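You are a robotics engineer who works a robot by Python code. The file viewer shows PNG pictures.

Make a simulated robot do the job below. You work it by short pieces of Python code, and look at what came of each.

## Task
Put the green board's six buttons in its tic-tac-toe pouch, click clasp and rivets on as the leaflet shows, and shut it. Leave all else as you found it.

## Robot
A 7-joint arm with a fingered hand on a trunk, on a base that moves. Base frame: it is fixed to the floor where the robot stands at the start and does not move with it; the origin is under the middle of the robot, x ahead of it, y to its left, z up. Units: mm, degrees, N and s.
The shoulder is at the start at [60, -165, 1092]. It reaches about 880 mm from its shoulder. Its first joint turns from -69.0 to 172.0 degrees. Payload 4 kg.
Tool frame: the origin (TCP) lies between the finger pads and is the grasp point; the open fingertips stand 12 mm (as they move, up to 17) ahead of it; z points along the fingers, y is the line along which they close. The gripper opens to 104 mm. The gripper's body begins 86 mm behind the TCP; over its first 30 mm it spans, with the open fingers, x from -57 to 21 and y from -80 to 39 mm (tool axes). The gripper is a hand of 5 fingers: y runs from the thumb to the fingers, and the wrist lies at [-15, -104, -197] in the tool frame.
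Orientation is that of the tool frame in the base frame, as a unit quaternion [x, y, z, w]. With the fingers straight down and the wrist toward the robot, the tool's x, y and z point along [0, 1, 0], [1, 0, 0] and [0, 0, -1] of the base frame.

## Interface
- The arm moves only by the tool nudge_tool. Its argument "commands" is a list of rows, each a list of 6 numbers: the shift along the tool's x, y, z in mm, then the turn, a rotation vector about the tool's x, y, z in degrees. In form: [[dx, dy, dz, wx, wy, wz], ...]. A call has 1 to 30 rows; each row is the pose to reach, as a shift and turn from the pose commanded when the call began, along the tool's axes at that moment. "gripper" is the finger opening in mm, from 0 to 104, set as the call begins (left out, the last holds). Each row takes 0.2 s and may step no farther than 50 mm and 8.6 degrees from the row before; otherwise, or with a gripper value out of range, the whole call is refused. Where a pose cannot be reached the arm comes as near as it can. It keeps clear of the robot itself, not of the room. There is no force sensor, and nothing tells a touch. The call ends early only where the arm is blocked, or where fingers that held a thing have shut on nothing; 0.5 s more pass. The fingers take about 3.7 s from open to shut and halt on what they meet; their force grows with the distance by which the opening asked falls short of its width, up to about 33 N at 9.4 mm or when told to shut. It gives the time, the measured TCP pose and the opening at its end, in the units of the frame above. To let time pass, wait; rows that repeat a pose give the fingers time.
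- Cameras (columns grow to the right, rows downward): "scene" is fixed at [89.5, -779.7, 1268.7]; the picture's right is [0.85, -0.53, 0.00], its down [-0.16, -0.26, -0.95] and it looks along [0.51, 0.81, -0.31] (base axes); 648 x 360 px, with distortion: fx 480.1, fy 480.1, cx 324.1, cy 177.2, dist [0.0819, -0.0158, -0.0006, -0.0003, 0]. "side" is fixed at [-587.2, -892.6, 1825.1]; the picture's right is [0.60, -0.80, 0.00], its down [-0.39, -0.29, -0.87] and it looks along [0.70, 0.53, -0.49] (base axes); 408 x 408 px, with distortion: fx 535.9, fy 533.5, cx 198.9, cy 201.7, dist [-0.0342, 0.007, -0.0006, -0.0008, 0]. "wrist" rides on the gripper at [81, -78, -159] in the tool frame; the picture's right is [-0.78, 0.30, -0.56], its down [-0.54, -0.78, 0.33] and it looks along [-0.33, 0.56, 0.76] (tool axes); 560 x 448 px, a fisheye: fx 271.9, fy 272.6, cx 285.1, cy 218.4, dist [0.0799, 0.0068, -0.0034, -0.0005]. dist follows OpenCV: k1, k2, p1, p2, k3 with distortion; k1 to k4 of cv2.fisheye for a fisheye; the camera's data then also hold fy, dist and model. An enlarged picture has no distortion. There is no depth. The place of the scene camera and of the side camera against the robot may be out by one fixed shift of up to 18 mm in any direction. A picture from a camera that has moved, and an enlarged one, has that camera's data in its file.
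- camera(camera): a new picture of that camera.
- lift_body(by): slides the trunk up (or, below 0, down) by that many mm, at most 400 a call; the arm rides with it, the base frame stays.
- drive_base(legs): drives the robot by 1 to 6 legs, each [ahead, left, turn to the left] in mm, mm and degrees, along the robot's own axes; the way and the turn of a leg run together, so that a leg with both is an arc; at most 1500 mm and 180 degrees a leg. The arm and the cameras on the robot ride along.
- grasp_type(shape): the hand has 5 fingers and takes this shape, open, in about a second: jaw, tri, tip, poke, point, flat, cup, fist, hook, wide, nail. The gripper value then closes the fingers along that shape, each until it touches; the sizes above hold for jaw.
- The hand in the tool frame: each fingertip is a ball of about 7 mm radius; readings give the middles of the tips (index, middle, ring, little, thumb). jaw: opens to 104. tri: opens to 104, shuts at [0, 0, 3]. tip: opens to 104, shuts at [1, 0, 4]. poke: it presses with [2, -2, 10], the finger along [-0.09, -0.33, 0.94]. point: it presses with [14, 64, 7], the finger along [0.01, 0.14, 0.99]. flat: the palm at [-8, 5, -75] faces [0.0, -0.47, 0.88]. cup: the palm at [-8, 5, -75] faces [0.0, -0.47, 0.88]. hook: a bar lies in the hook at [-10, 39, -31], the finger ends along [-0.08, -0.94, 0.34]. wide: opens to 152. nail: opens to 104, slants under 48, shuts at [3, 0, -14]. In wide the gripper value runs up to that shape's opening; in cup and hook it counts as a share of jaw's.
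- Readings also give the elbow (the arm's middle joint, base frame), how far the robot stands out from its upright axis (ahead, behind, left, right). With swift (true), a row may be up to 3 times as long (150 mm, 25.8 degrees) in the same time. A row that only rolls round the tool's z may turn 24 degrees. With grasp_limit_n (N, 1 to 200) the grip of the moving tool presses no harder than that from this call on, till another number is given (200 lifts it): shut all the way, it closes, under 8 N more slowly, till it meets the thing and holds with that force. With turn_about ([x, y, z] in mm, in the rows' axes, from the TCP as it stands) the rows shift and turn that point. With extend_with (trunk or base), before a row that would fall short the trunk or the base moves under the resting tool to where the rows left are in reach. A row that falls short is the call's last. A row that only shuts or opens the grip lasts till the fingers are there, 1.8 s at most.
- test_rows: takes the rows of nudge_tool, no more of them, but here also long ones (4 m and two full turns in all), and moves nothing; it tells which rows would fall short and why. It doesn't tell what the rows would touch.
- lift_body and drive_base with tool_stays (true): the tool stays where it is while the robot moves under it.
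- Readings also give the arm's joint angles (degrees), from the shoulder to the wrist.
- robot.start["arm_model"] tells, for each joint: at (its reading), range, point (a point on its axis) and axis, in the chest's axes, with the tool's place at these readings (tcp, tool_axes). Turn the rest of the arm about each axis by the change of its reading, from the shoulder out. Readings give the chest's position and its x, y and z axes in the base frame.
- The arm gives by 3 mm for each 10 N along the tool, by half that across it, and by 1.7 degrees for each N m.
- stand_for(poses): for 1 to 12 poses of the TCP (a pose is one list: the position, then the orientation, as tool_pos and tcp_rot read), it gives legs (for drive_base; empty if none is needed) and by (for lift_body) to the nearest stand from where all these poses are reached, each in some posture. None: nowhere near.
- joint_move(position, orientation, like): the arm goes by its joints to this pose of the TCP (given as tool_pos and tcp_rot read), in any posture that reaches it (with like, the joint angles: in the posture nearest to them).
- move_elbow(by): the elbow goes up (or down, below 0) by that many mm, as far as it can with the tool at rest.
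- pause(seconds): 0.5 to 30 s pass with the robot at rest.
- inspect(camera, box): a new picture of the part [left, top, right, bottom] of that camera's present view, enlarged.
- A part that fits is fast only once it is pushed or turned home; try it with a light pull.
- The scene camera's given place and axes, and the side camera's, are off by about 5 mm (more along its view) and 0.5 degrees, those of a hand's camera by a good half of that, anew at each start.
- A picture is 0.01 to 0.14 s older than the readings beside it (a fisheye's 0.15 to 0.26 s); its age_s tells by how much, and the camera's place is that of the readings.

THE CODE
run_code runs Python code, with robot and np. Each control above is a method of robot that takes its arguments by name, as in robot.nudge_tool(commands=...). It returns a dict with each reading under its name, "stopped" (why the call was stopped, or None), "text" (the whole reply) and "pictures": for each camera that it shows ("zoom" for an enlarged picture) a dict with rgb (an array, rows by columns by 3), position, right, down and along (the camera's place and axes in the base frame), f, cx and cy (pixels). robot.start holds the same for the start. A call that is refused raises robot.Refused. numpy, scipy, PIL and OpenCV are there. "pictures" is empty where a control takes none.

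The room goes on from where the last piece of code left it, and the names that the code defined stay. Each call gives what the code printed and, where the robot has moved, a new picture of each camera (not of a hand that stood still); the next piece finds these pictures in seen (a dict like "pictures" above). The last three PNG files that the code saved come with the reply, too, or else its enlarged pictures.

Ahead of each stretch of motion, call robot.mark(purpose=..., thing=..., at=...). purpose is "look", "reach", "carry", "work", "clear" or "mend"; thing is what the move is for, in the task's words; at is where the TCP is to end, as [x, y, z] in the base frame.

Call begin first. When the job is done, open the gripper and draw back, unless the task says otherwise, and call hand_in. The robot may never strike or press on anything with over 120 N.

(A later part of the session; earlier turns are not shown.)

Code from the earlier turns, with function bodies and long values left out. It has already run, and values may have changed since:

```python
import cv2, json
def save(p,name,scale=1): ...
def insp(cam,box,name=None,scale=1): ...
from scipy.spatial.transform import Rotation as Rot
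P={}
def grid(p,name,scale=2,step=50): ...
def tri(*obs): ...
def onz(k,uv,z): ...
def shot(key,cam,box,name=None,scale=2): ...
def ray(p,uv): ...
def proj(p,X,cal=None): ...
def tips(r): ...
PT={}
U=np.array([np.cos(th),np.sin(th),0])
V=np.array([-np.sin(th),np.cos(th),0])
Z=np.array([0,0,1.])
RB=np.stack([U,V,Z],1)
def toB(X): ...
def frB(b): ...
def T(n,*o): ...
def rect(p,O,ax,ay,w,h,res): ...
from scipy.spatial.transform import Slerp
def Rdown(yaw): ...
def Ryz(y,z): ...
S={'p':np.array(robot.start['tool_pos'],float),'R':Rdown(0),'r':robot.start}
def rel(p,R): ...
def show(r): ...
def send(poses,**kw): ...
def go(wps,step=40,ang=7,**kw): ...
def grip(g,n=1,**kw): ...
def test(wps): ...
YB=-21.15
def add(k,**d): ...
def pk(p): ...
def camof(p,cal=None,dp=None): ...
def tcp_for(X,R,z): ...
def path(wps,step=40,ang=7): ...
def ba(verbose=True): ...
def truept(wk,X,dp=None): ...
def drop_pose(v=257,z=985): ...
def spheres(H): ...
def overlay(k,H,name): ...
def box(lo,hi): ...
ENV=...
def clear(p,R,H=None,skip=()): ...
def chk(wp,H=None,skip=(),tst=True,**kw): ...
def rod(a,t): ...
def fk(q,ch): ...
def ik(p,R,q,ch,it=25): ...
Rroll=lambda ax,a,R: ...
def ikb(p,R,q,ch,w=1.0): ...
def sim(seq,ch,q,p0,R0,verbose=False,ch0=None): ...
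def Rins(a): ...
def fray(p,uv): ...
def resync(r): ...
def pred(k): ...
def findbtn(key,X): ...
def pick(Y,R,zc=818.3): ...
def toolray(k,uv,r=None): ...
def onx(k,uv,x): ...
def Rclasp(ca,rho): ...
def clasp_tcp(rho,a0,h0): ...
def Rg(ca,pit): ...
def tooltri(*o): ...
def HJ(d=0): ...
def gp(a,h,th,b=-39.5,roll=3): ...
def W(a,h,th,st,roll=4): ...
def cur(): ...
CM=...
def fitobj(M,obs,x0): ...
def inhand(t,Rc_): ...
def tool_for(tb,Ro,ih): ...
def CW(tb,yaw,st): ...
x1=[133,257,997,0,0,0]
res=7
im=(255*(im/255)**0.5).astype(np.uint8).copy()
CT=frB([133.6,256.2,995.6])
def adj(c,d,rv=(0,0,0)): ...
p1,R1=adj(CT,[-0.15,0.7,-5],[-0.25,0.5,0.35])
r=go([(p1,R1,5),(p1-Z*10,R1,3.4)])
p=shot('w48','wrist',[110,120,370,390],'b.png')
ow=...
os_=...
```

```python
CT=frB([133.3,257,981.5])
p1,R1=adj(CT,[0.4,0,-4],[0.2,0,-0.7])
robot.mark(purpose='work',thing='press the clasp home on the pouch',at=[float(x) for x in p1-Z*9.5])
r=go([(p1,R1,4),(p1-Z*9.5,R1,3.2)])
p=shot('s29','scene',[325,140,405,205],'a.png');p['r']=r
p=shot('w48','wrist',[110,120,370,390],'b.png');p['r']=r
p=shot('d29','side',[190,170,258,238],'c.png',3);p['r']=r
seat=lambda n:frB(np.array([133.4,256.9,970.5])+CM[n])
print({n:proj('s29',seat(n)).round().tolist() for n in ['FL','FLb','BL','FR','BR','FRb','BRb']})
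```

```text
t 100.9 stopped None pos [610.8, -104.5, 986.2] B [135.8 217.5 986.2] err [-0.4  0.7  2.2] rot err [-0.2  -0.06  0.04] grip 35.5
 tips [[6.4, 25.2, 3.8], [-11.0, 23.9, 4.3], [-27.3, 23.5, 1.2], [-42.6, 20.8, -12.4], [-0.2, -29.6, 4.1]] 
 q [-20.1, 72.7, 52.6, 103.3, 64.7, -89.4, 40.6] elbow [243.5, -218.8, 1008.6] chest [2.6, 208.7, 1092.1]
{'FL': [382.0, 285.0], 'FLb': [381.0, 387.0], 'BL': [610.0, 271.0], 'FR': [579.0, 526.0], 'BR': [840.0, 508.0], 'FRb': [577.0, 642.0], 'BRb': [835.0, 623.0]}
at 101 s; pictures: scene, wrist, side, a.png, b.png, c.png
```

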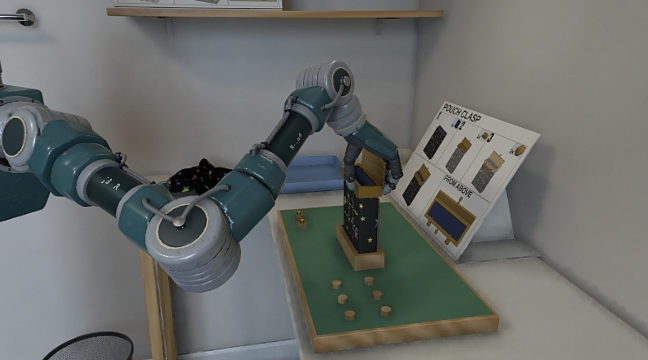

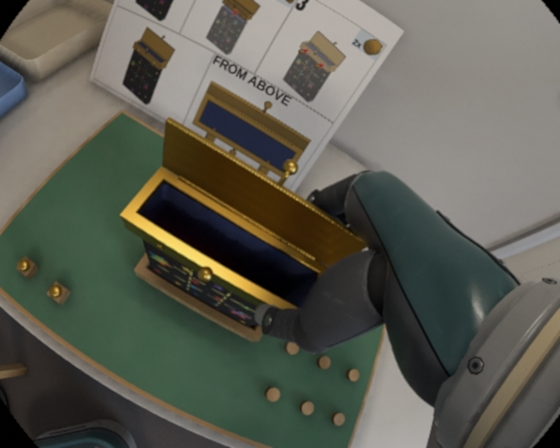

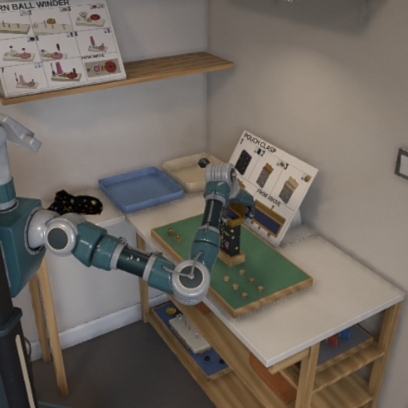

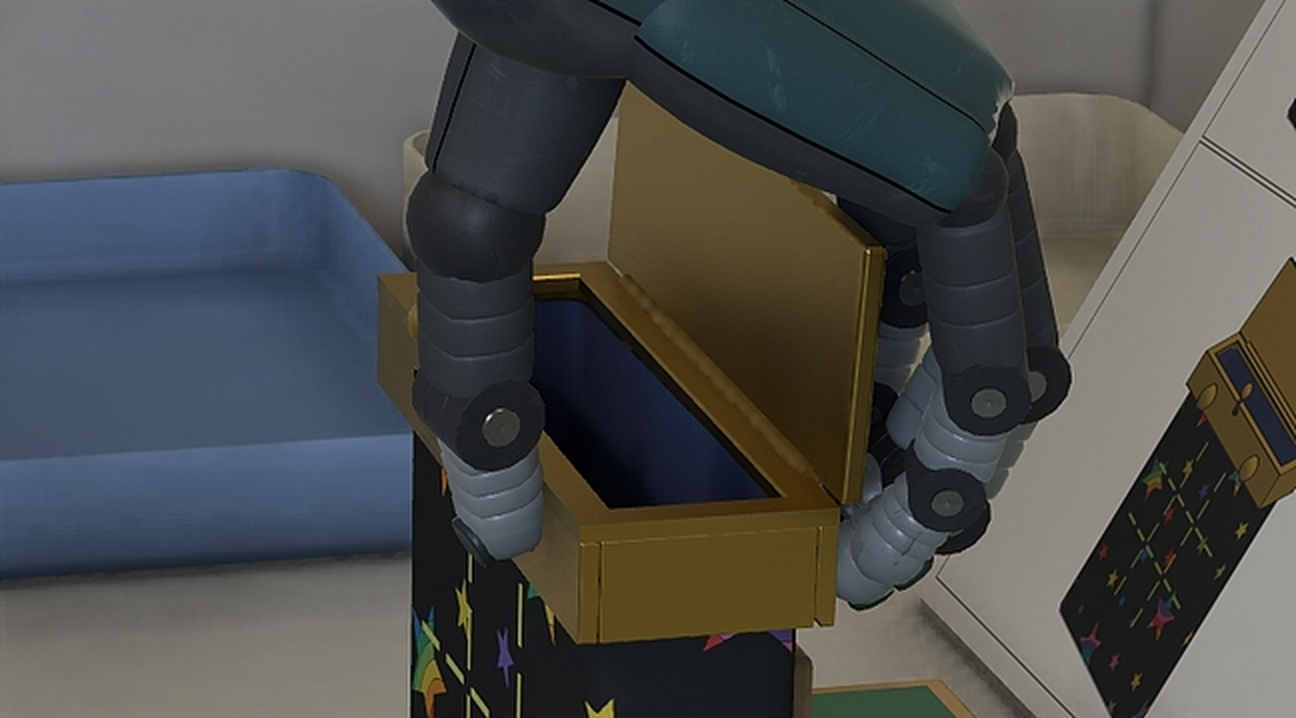

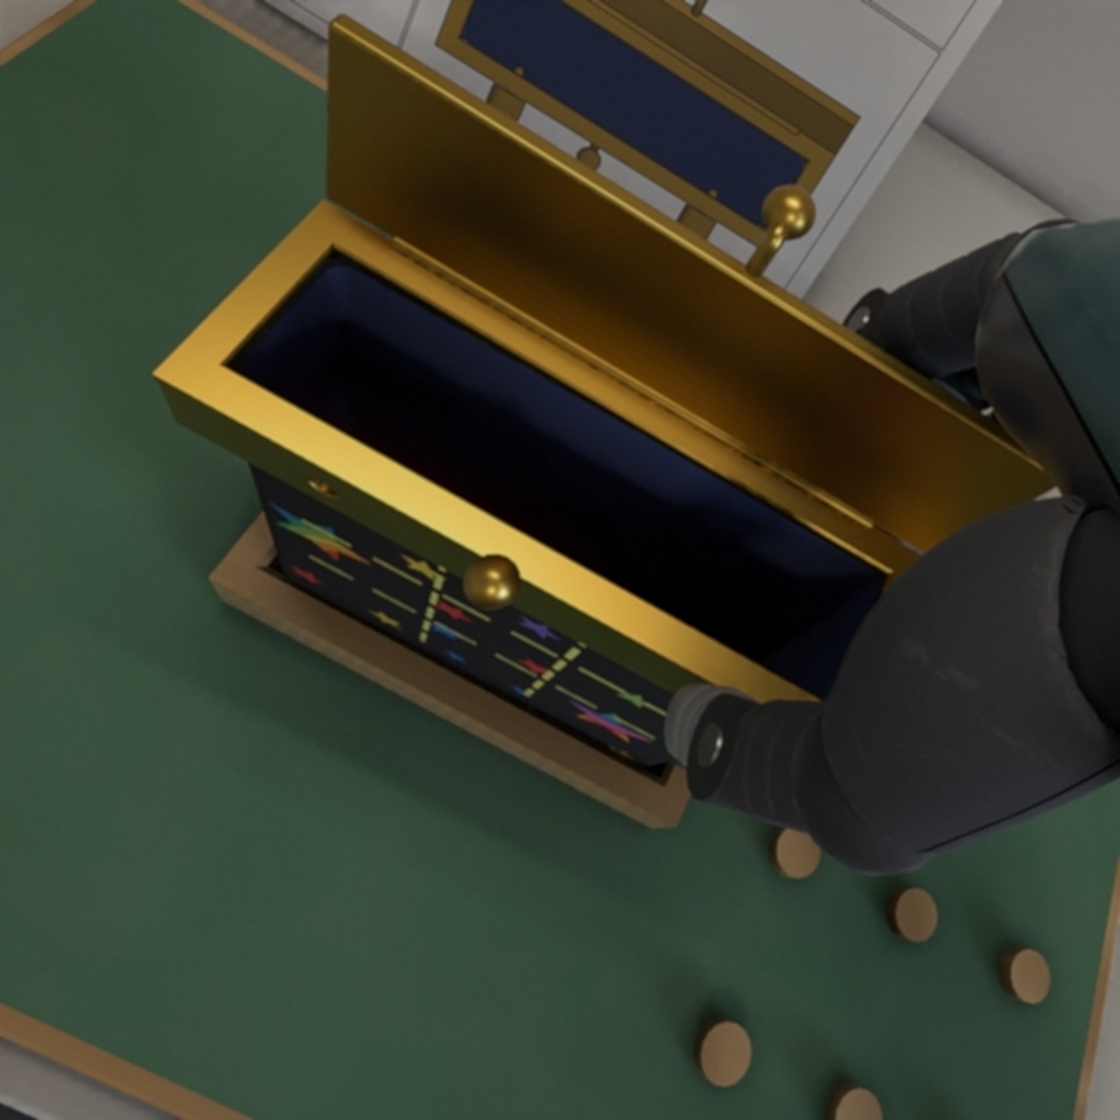

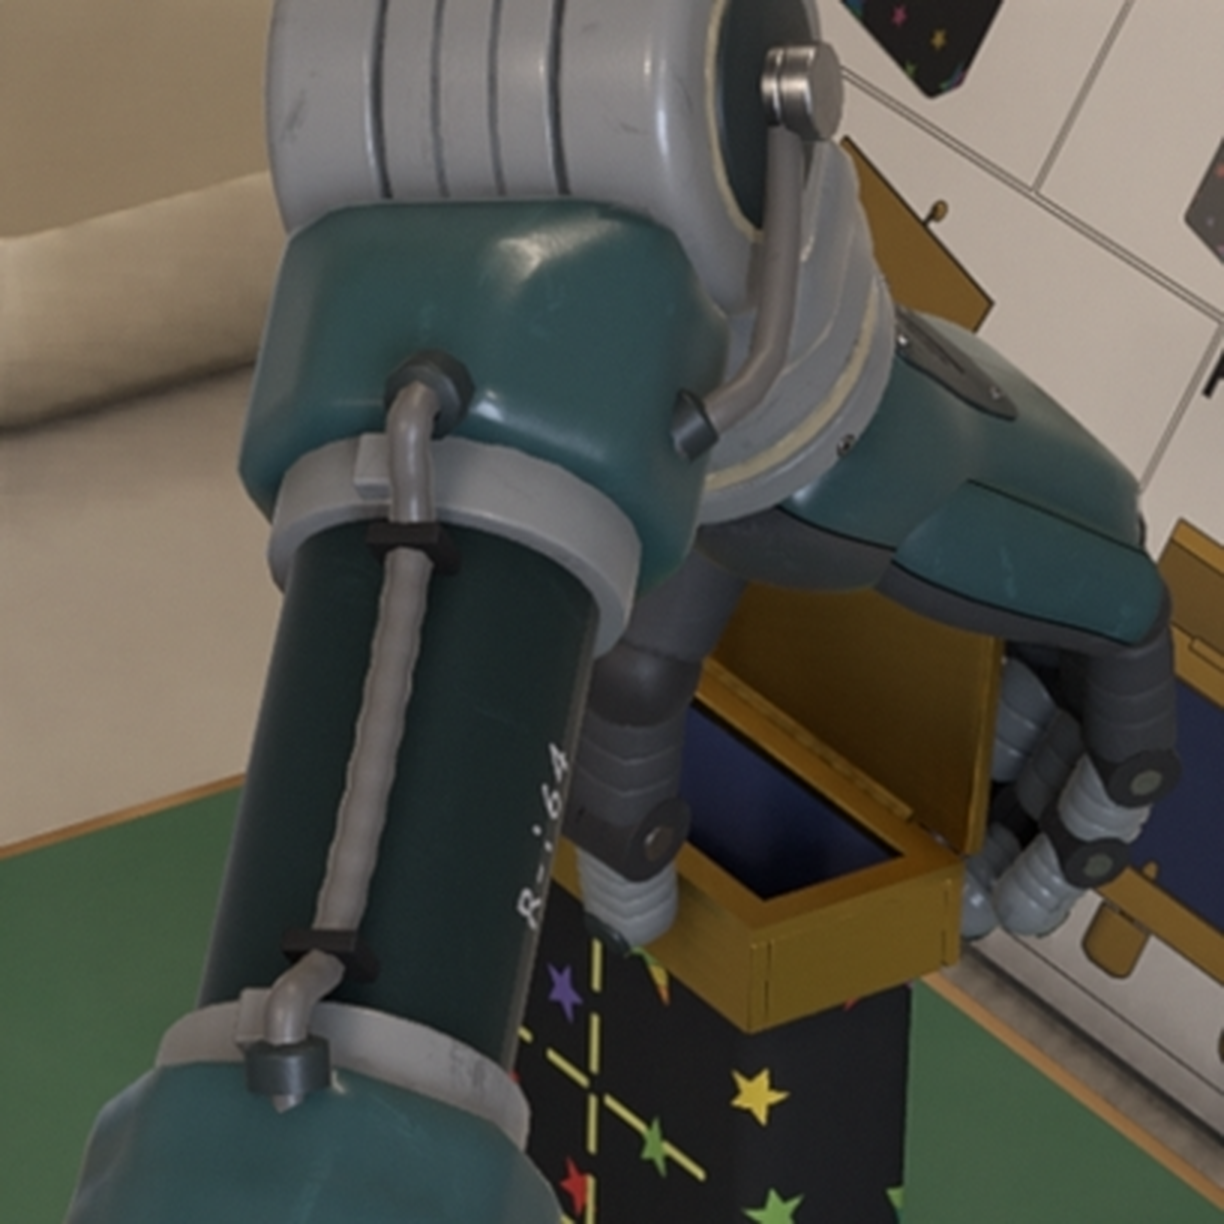

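```python
P['s29a']=P['s29']
PS0=(S['p'].copy(),S['R'])
p1,R1=adj(S['p'],[0,0,-6],[-1.2,0,0])
r=go([(p1,R1,2)])
p=shot('s30','scene',[325,140,405,205],'a.png');p['r']=r
p=shot('w49','wrist',[110,120,370,390],'b.png');p['r']=r
def shift(k1,k2,uv,rad=14):
    a,b=P[k1],P[k2];s=a['scale'];x,y=int(uv[0]/s),int(uv[1]/s);up=8;m=10
    g=lambda im:cv2.resize(im.astype(np.float32),None,fx=up,fy=up,interpolation=cv2.INTER_CUBIC)
    A=np.pad(a['rgb'],((40,40),(40,40),(0,0)),'edge');B=np.pad(b['rgb'],((40,40),(40,40),(0,0)),'edge');x+=40;y+=40
    res=cv2.matchTemplate(g(B[y-rad-m:y+rad+m,x-rad-m:x+rad+m]),g(A[y-rad:y+rad,x-rad:x+rad]),cv2.TM_CCOEFF_NORMED);_,v,_,l=cv2.minMaxLoc(res)
    return (np.array(l)/up-m)*s,round(v,2)
for n,uv in dict(FL=(382,280),FRb=(590,640),BRb=(830,620),star=(463,607)).items(): print(n,shift('s29a','s30',uv,7))
```

```text
t 101.9 stopped None pos [610.6, -106.4, 984.5] B [136.3 215.7 984.5] err [-0.6 -1.2  6.5] rot err [ 0.14 -0.81  0.26] grip 36.6
 tips [[6.4, 25.2, 3.8], [-11.0, 23.9, 4.3], [-27.3, 23.5, 1.2], [-42.6, 20.8, -12.4], [0.4, -29.6, 3.1]] 
 q [-20.3, 72.7, 52.4, 103.5, 64.1, -89.0, 40.3] elbow [243.5, -218.8, 1008.6] chest [1.0, 210.0, 1091.6]
FL (array([ 3., 10.]), 0.99)
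FRb (array([4., 1.]), 0.95)
BRb (array([4.  , 0.25]), 0.98)
star (array([ 0.25, -0.25]), 0.99)
at 102 s; pictures: scene, wrist, side, a.png, b.png
```

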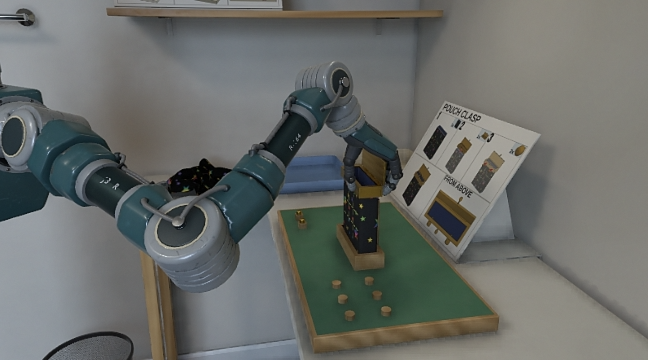

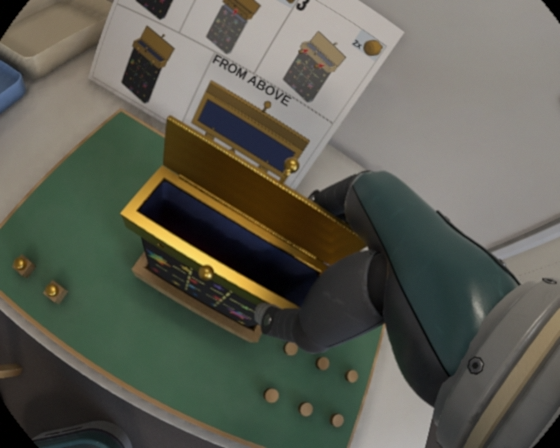

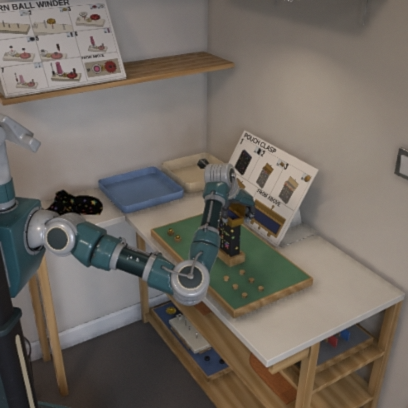

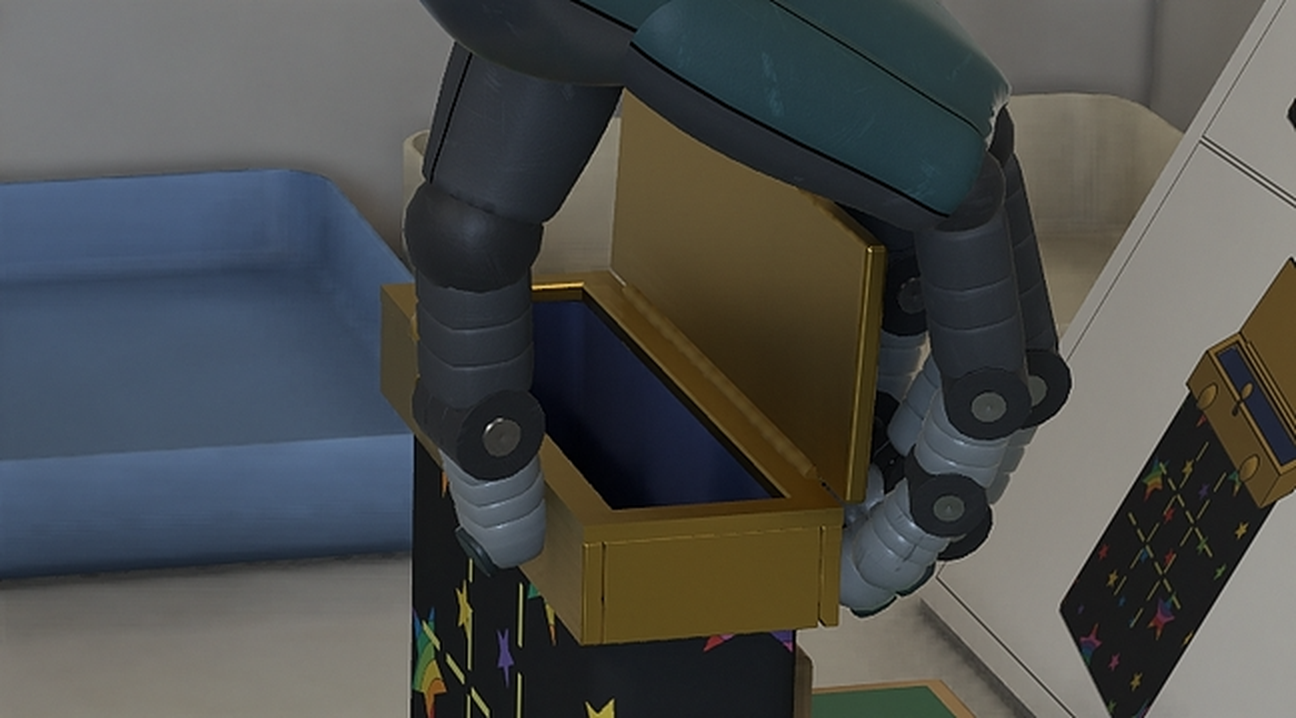

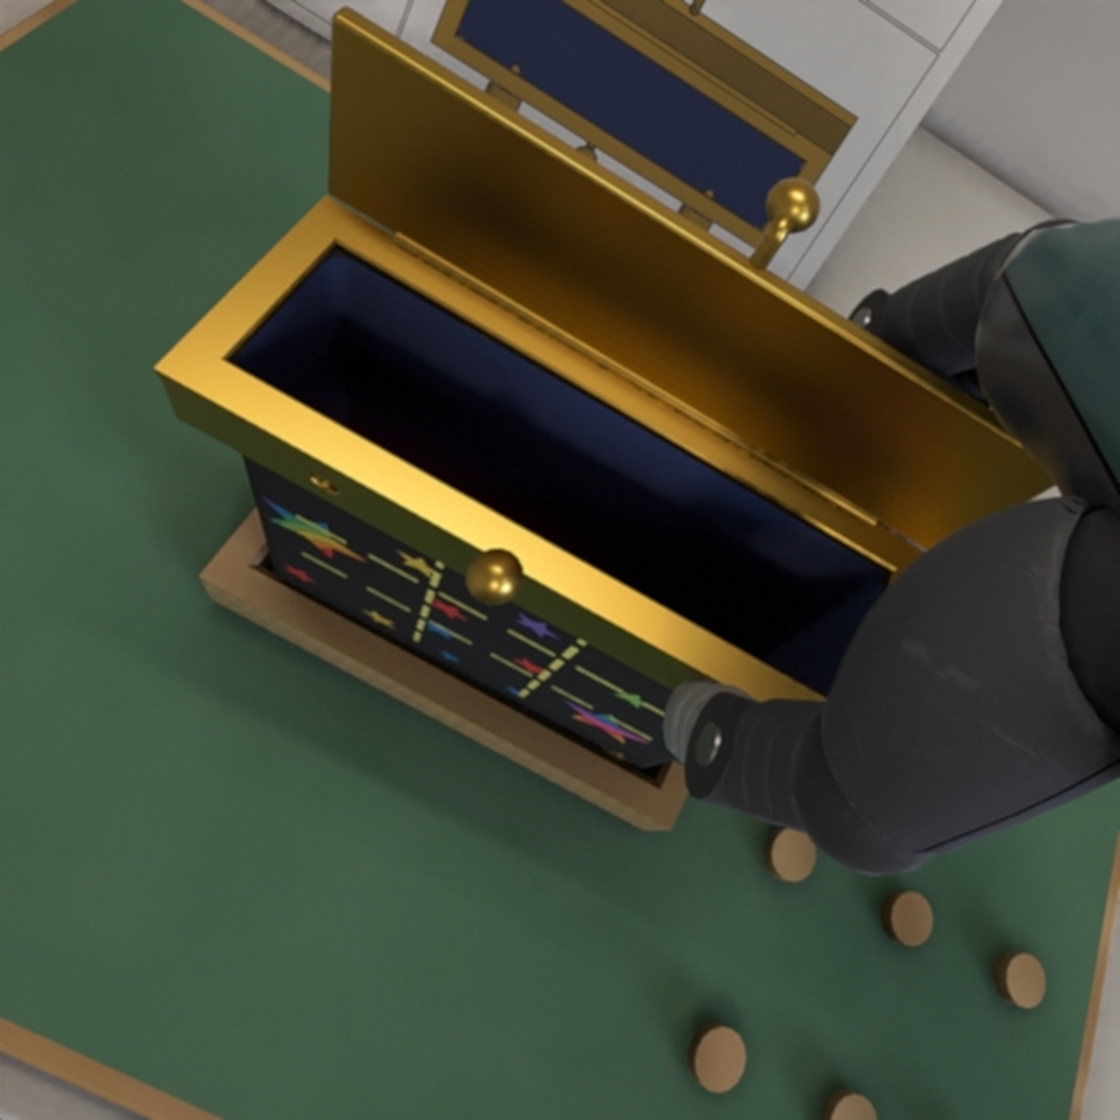

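```python
p1,R1=adj(S['p'],[0,-0.5,10],[0.3,0,0])
r=go([(p1,R1,3.4)])
p=shot('s31','scene',[325,140,405,205],'a.png');p['r']=r
for n,uv in dict(FL=(385,290),FRb=(594,640),BRb=(834,620),star=(463,607),star2=(425,655),star3=(503,655)).items(): print(n,shift('s30','s31',uv,7))
```

```text
t 103.1 stopped None pos [609.2, -106.7, 986.7] B [135.1 214.9 986.7] err [-1.9 -1.  -1.3] rot err [0.04 0.02 0.17] grip 36.5
 tips [[6.4, 25.2, 3.8], [-11.0, 23.9, 4.3], [-27.3, 23.5, 1.2], [-42.6, 20.8, -12.4], [0.7, -29.1, 2.9]] 
 q [-19.9, 73.1, 52.5, 103.3, 64.6, -90.2, 40.4] elbow [245.9, -216.8, 1008.4] chest [2.7, 209.8, 1093.2]
FL (array([ 1.5, -5.5]), 0.99)
FRb (array([-7., -9.]), 0.98)
BRb (array([-5.5, -6.5]), 0.97)
star (array([-1.5, -6. ]), 0.99)
star2 (array([ 0.25, -4.75]), 0.95)
star3 (array([-3.25, -6.5 ]), 0.99)
at 103 s; pictures: scene, wrist, side, a.png
```

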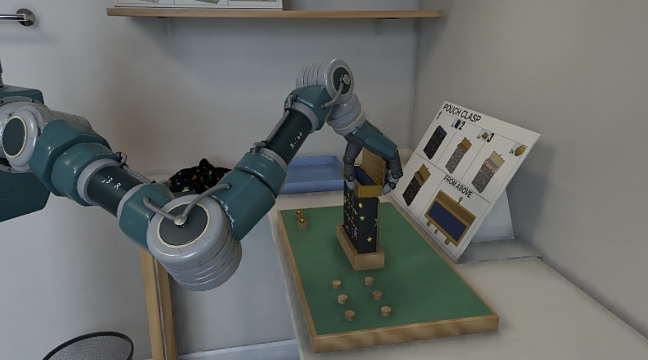

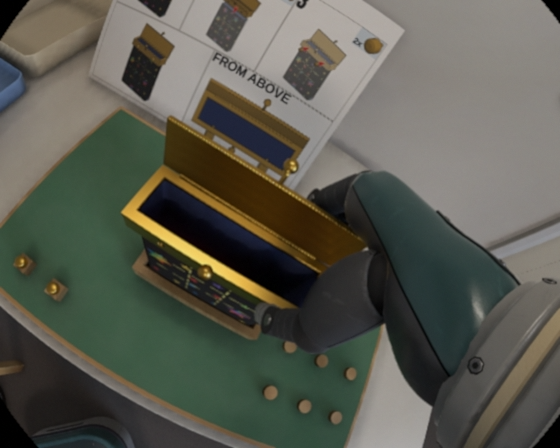

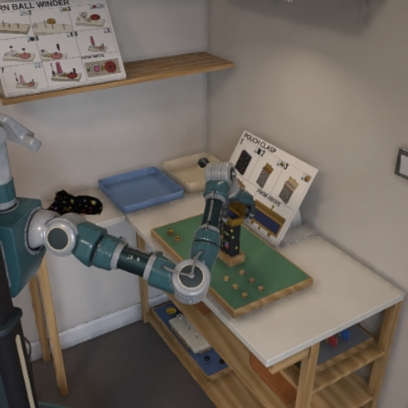

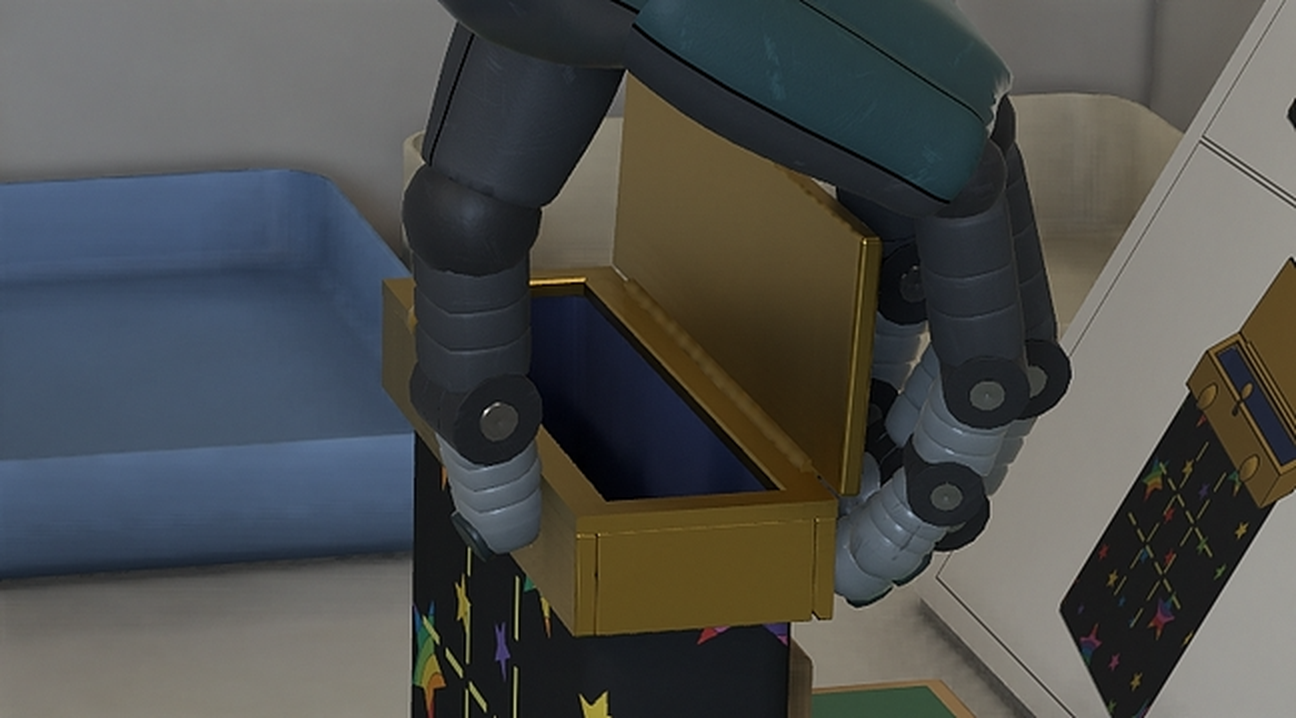

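```python
p1,R1=adj(S['p'],[1.5,0.8,-2.6])
r=go([(p1,R1,2)])
robot.mark(purpose='clear',thing='clasp',at=[float(x) for x in p1+Z*75])
r=grip(70,1)
p=shot('s32','scene',[325,140,405,205],'a.png');p['r']=r
for n,uv in dict(FL=(385,290),FRb=(594,640),BRb=(834,620),star=(463,607),star2=(425,655),star3=(503,655)).items(): print(n,shift('s30','s32',uv,7))
cc=np.array([133.7,256.9,990.7]);Rl=Rot.from_euler('y',8,degrees=True).as_matrix()
ENV.update({'clasp':(cc+[0,0,-10.3],np.eye(3),np.array([22.3,70.2,10.5])),'lid':(cc+[22.2,0,0]+Rl@[2,0,22.3],Rl,np.array([2,70.2,22.5])),
'ballF':(cc+[-28.3,5,12],np.eye(3),np.ones(3)*4.5),'ballL':(cc+[40,-5.5,50],np.eye(3),np.ones(3)*4.5)})
wp=[(S['p']+Z*35+U*4,S['R'],14),(S['p']+Z*78-U*2+V*10,S['R'],22),(frB([75,285,1065]),Rdown(-21),30),(frB([38,385,990]),Rdown(-21),32),(frB([38,394,930]),Rdown(YB),25)]
chk(wp,HJ(6))
```

```text
t 104.0 stopped None pos [611.4, -105.2, 986.9] B [136.6 217.1 986.9] err [-1.4  0.3  1.5] rot err [0.04 0.02 0.17] grip 35.5
 tips [[6.4, 25.2, 3.8], [-11.0, 23.9, 4.3], [-26.5, 22.2, -0.2], [-42.6, 20.8, -12.4], [0.5, -29.1, 2.6]] 
 q [-19.9, 73.3, 52.1, 102.9, 64.6, -89.6, 40.4] elbow [245.4, -218.1, 1009.6] chest [2.3, 209.5, 1092.1]
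t 105.8 stopped None pos [611.9, -105.0, 986.5] B [137.  217.5 986.5] err [-0.9  0.5  1.1] rot err [0.04 0.02 0.17] grip 71.9
 tips [[5.8, 41.3, 4.0], [-11.7, 42.3, 5.1], [-27.9, 43.1, 0.9], [-42.7, 43.7, -13.5], [-1.3, -43.0, 3.2]] 
 q [-19.9, 73.3, 52.0, 102.9, 64.6, -89.6, 40.4] elbow [245.4, -218.1, 1009.6] chest [2.7, 209.6, 1092.1]
FL (array([7.25, 0.  ]), 0.5)
FRb (array([0.5 , 0.25]), 0.95)
BRb (array([2.  , 1.75]), 0.98)
star (array([5. , 0.5]), 0.98)
star2 (array([6.25, 1.  ]), 0.96)
star3 (array([3.75, 0.75]), 0.99)
[140.8 217.3 996.9] [('clasp', (4.8, [0.0, -42.0, 4.0])), ('pouch', (9.4, [0.0, -42.0, 4.0]))]
[ 141.8  217.3 1011.5] [('lid', (11.8, [8.0, 44.0, -26.0])), ('clasp', (13.6, [0.0, -42.0, 4.0]))]
[ 141.6  218.  1030.3] [('lid', (10.9, [6.0, 42.0, 4.0])), ('ballL', (14.0, [6.0, 43.0, -5.0]))]
[ 138.6  223.  1056.3] [('ballL', (8.5, [6.0, 42.0, 4.0])), ('lid', (12.7, [-10.0, 42.0, 4.0]))]
[ 131.7  231.7 1063.8] [('ballL', (8.2, [6.0, 42.0, 4.0])), ('lid', (15.6, [-10.0, 42.0, 4.0]))]
[ 108.6  250.8 1064.6] [('ballL', (15.3, [-10.0, 42.0, 4.0])), ('lid', (18.2, [-10.0, 42.0, 4.0]))]
[  82.4  275.2 1065. ] [('lid', (37.4, [-10.0, 42.0, 4.0])), ('ballL', (39.1, [-10.0, 47.0, -3.0]))]
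[  67.5  299.3 1062.5] [('ballF', (48.1, [-10.0, 42.0, 4.0])), ('lid', (49.3, [-10.0, 47.0, -3.0]))]
[  55.1  328.7 1048.3] [('ballF', (46.7, [-28.0, 43.0, -1.0])), ('clasp', (47.3, [-10.0, 42.0, 4.0]))]
[  45.   357.7 1026.5] [('clasp', (36.1, [-28.0, 43.0, -1.0])), ('pouch', (41.2, [-28.0, 43.0, -1.0]))]
[  39.   379.1 1002.3] [('clasp', (31.8, [-42.0, 43.0, -12.0])), ('pouch', (37.4, [-42.0, 43.0, -12.0]))]
[ 38.  387.6 980. ] [('clasp', (28.1, [-42.0, 43.0, -12.0])), ('pouch', (33.1, [-42.0, 43.0, -12.0]))]
[ 38.  392.2 956.1] [('clasp', (30.7, [-42.0, 43.0, -12.0])), ('pouch', (35.4, [-42.0, 43.0, -12.0]))]
[ 38. 394. 930.] [('clasp', (33.8, [-30.0, 52.0, -41.0])), ('pouch', (36.6, [-42.0, 43.0, -12.0]))]
every row is in reach
at 106 s; pictures: scene, wrist, side, a.png
```

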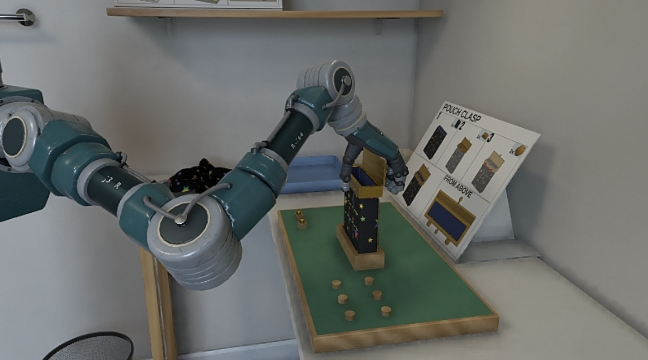

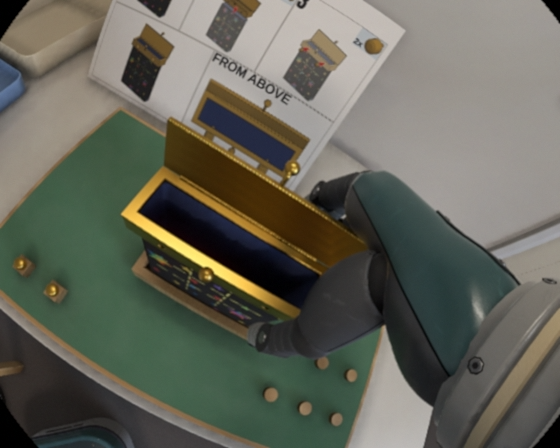

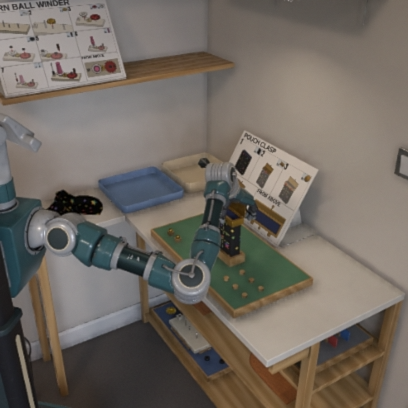

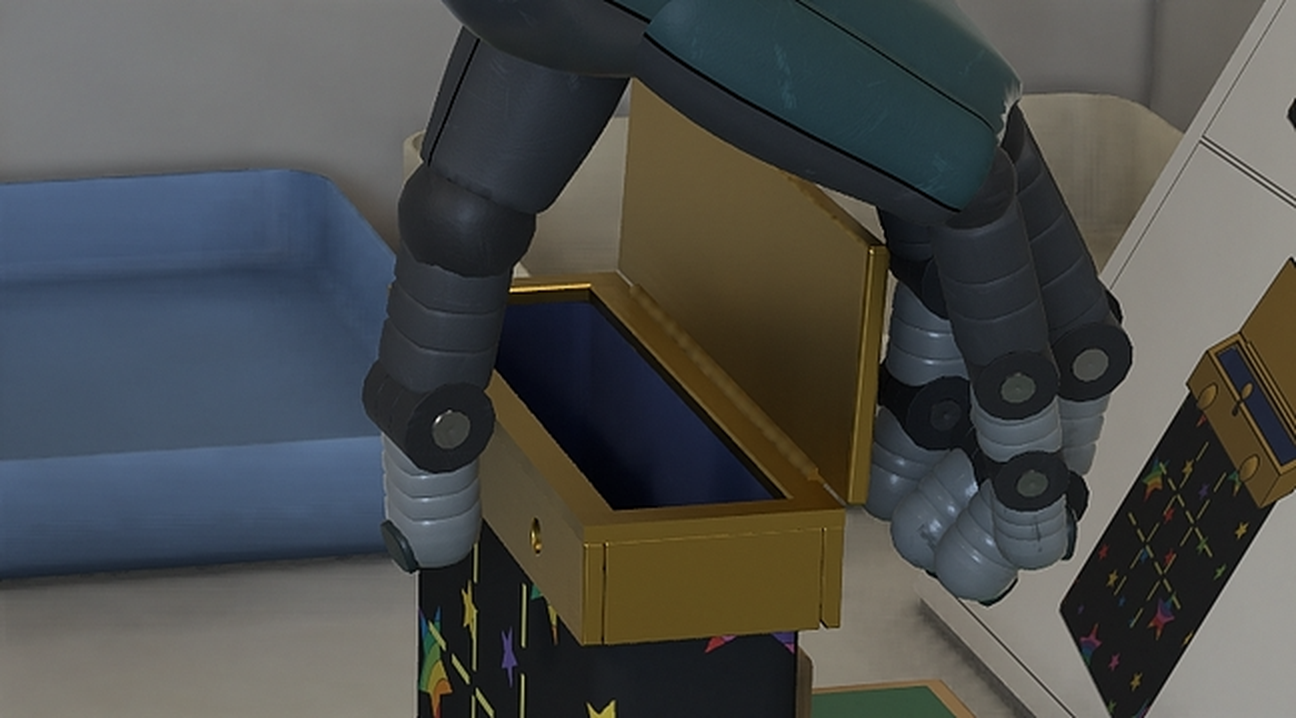

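```python
RV={}
for n,c,c17 in [('r2',[(353,204),(544,292),(416,537),(203,452)],[(501,237),(484,327),(351,290),(371,196)]),('r1',[(872,442),(1024,514),(945,747),(776,681)],[(449,514),(429,618),(287,582),(311,477)])]:
    Xs=[tri(('w36',a),('w17',b))[0] for a,b in zip(c,c17)];print(n,toB(np.array(Xs)).tolist())
    RV[n]=np.mean([onz('w36',a,840.5) for a in c],0);print(toB(RV[n]),toB(np.mean([onz('w17',a,840.5) for a in c17],0)))
wp[1]=(S['p']+Z*82-U*0+V*4,S['R'],22)
wp[2]=(frB([75,280,1068]),Rdown(-21),30)
ps=path(wp);print(min(clear(*w,HJ(6))[0][1][0] for w in ps[1:]))
robot.mark(purpose='reach',thing='first rivet',at=[float(x) for x in RV['r1']+Z*10])
r=go(wp)
r=robot.grasp_type(shape='tip');S['r']=r;show(r)
R=Rdown(YB);g=RV['r1']-R.apply([0.8,0,0])
r=go([(g+Z*34,R,6),(g+Z*28,R,2)],gripper=25)
print(toB(tips(r)))
p=shot('s33','scene',[275,190,335,240],'a.png');p['r']=r
p=shot('w50','wrist',[235,220,330,320],'b.png');p['r']=r
p=shot('s34','scene',[325,140,405,205],'c.png');p['r']=r
```

```text
r2 [[48.3, 456.0, 839.9], [48.3, 438.9, 840.1], [31.2, 438.6, 839.5], [31.1, 455.8, 839.5]]
[ 39.9 447.5 840.5] [ 39.6 446.8 840.5]
r1 [[48.3, 406.1, 839.9], [48.2, 388.9, 839.6], [31.1, 388.9, 839.9], [31.1, 406.1, 839.9]]
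[ 40.  397.8 840.5] [ 39.4 397.1 840.5]
11.6
t 109.3 stopped None pos [581.4, 96.9, 930.1] B [ 35.7 394.8 930.1] err [-1.9  1.6  0.1] rot err [-0.16  0.03  0.12] grip 71.6
 tips [[5.8, 41.3, 4.0], [-11.7, 42.3, 5.1], [-27.9, 43.1, 0.9], [-42.3, 42.4, -11.6], [-1.3, -43.0, 3.2]] 
 q [-41.1, 108.7, 40.6, 121.9, 63.2, -82.5, 94.6] elbow [339.7, -162.9, 1175.3] chest [3.0, 211.2, 1093.1]
t 110.2 stopped None pos [581.6, 96.9, 930.0] B [ 35.9 394.8 930. ] err [-1.7  1.6  0. ] rot err [-0.16  0.03  0.12] grip 98.4
 tips [[0.0, 58.1, 1.5], [-9.5, -3.6, -42.1], [-24.7, -6.1, -51.7], [-36.3, -9.7, -56.9], [-0.2, -59.0, 1.8]] 
 q [-41.2, 108.7, 40.7, 121.8, 63.2, -82.5, 94.6] elbow [339.5, -161.5, 1171.9] chest [2.9, 211.2, 1093.1]
t 113.1 stopped None pos [587.3, 97.0, 868.4] B [ 41.1 397.  868.4] err [ 1.  -0.4 -0.1] rot err [-0.25 -0.04 -0.04] grip 22.3
 tips [[0.4, 18.6, 4.1], [-9.0, -4.3, -47.0], [-25.0, -7.1, -55.8], [-36.7, -7.9, -62.6], [0.2, -20.0, 3.2]] 
 q [-49.7, 109.7, 38.2, 121.0, 55.7, -76.2, 100.7] elbow [353.5, -153.3, 1163.9] chest [3.5, 210.4, 1092.4]
[[ 59.7 397.4 864.3]
 [ 36.7 388.2 915.4]
 [ 33.9 372.2 924.3]
 [ 33.1 360.5 931.1]
 [ 21.1 397.2 865.2]]
at 113 s; pictures: scene, wrist, side, a.png, b.png, c.png
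```

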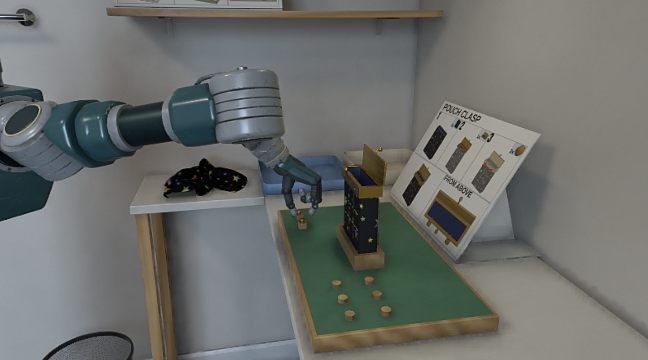

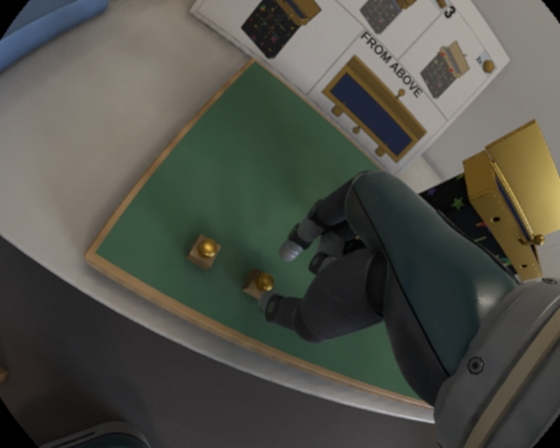

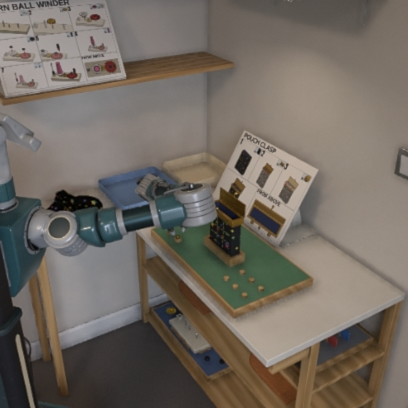

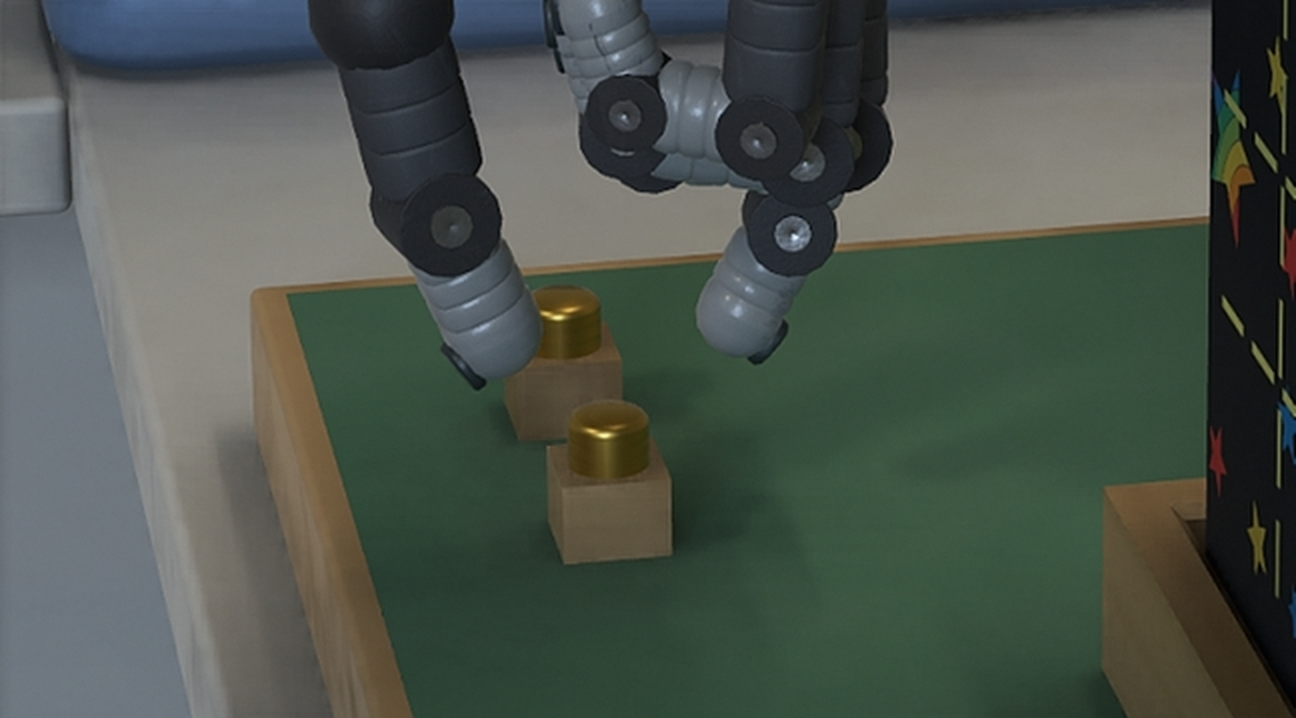

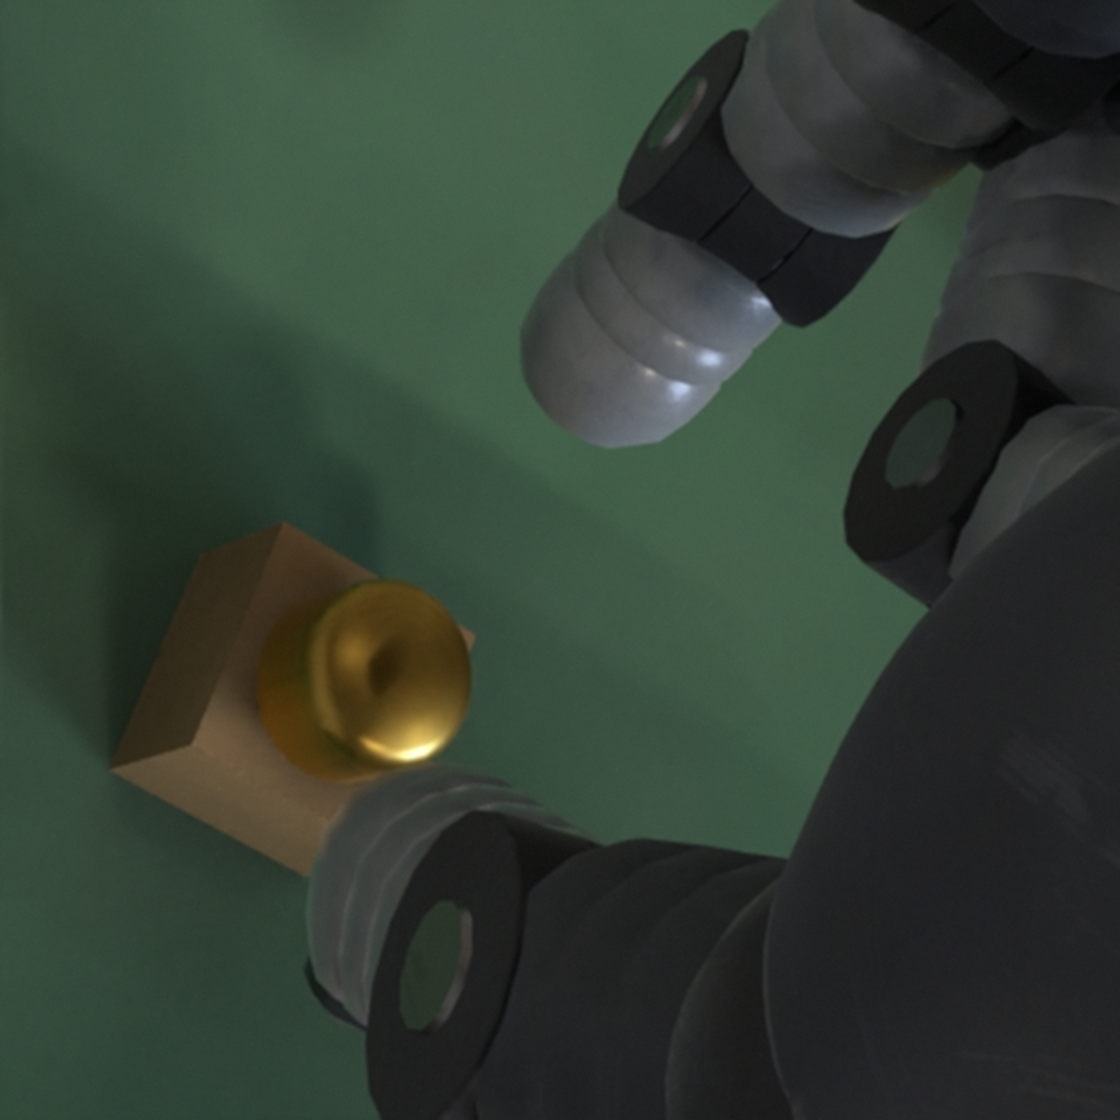

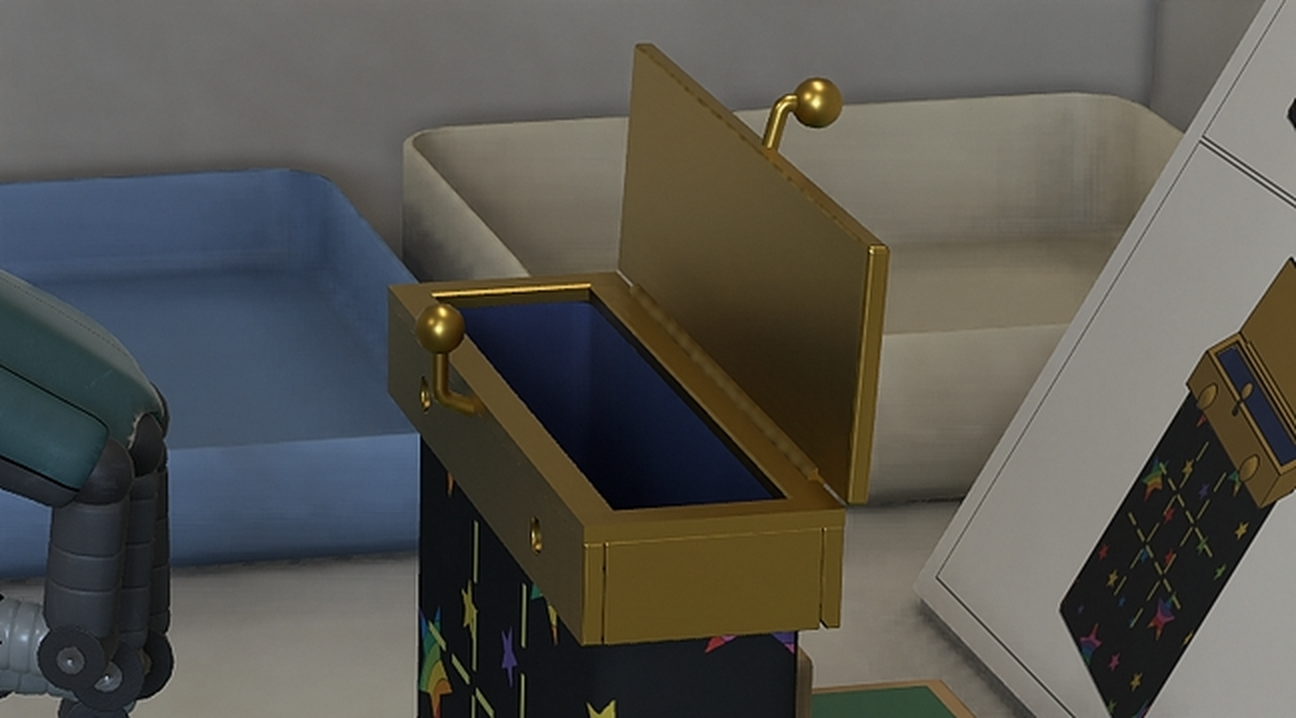

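```python
c=[toB(onz('w50',uv,839.8)) for uv in [(284,522),(192,746),(476,636)]];print(c,(c[1]+c[2])/2)
print('index tip by wrist',onx('w50',(618,350),0.4),'tri',toB(tri(('w50',(618,350)),('s33',(739,316)))[0]))
print(proj('s33',tips(r)).round())
print([toB(tri(('w50',a),('s33',b))[0]) for a,b in [((192,746),(546,447)),((476,636),(671,479))]])
RI=Ryz(Z,U)
test([(frB([40,397,850]),R),(frB([40,397,880]),R),(frB([50,340,950]),Slerp([0,1],Rot.concatenate([R,RI]))(0.6)),(frB([85,297,978]),RI),(frB([85,217,978]),RI),(frB([105,217,978]),RI)])
ch=r['chest position']+[24.7];q=r['joint angles']
sim([('mid',frB([50,340,950]),Slerp([0,1],Rot.concatenate([R,RI]))(0.6)),('L',frB([100,297,978]),RI),('R',frB([100,217,978]),RI)],ch,q,S['p'],S['R'],True)
```

```text
[array([ 48.4, 405. , 839.8]), array([ 31.2, 405.1, 839.8]), array([ 48.3, 387.7, 839.8])] [ 39.75 396.4  839.8 ]
index tip by wrist [ 0.4 19.1  3.3] tri [ 60.4 396.9 864.1]
[[737. 313.]
 [595.  37.]
 [592.  19.]
 [598.   2.]
 [494. 327.]]
[array([ 30.6, 405.4, 840.7]), array([ 47.7, 388.4, 840.9])]
would fall short: row 4 (row 4: joint 1, 6 at its end (1 is at the shoulder); short by 17.0 mm and 11.0 degrees; another posture of the arm reaches the last pose; with extend_with the robot looks for a place from which the rows are in reach)
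fingertips at the last pose, as now bent (base frame): [[585.0, -95.0, 997.0], [534.0, -85.0, 974.0], [520.0, -97.0, 971.0], [510.0, -106.0, 970.0], [584.0, -95.0, 958.0]]
mid 0.0 4 [ -48.  108.   15.  140.  -10. -109.  123.] elbow [ -91.   66. 1152.] wrist [-171.  325.  981.]
L 7.8 0 [ -66.  101.   18.  121.  -51. -115.  125.] elbow [ -98.   44. 1106.] wrist [-98. 273. 882.]
R 0.1 3 [-50.  63.  20. 120. -76. -83. 120.] elbow [-239.  -64.  984.] wrist [-97. 202. 874.]
at 113 s; pictures: scene, wrist, side
```

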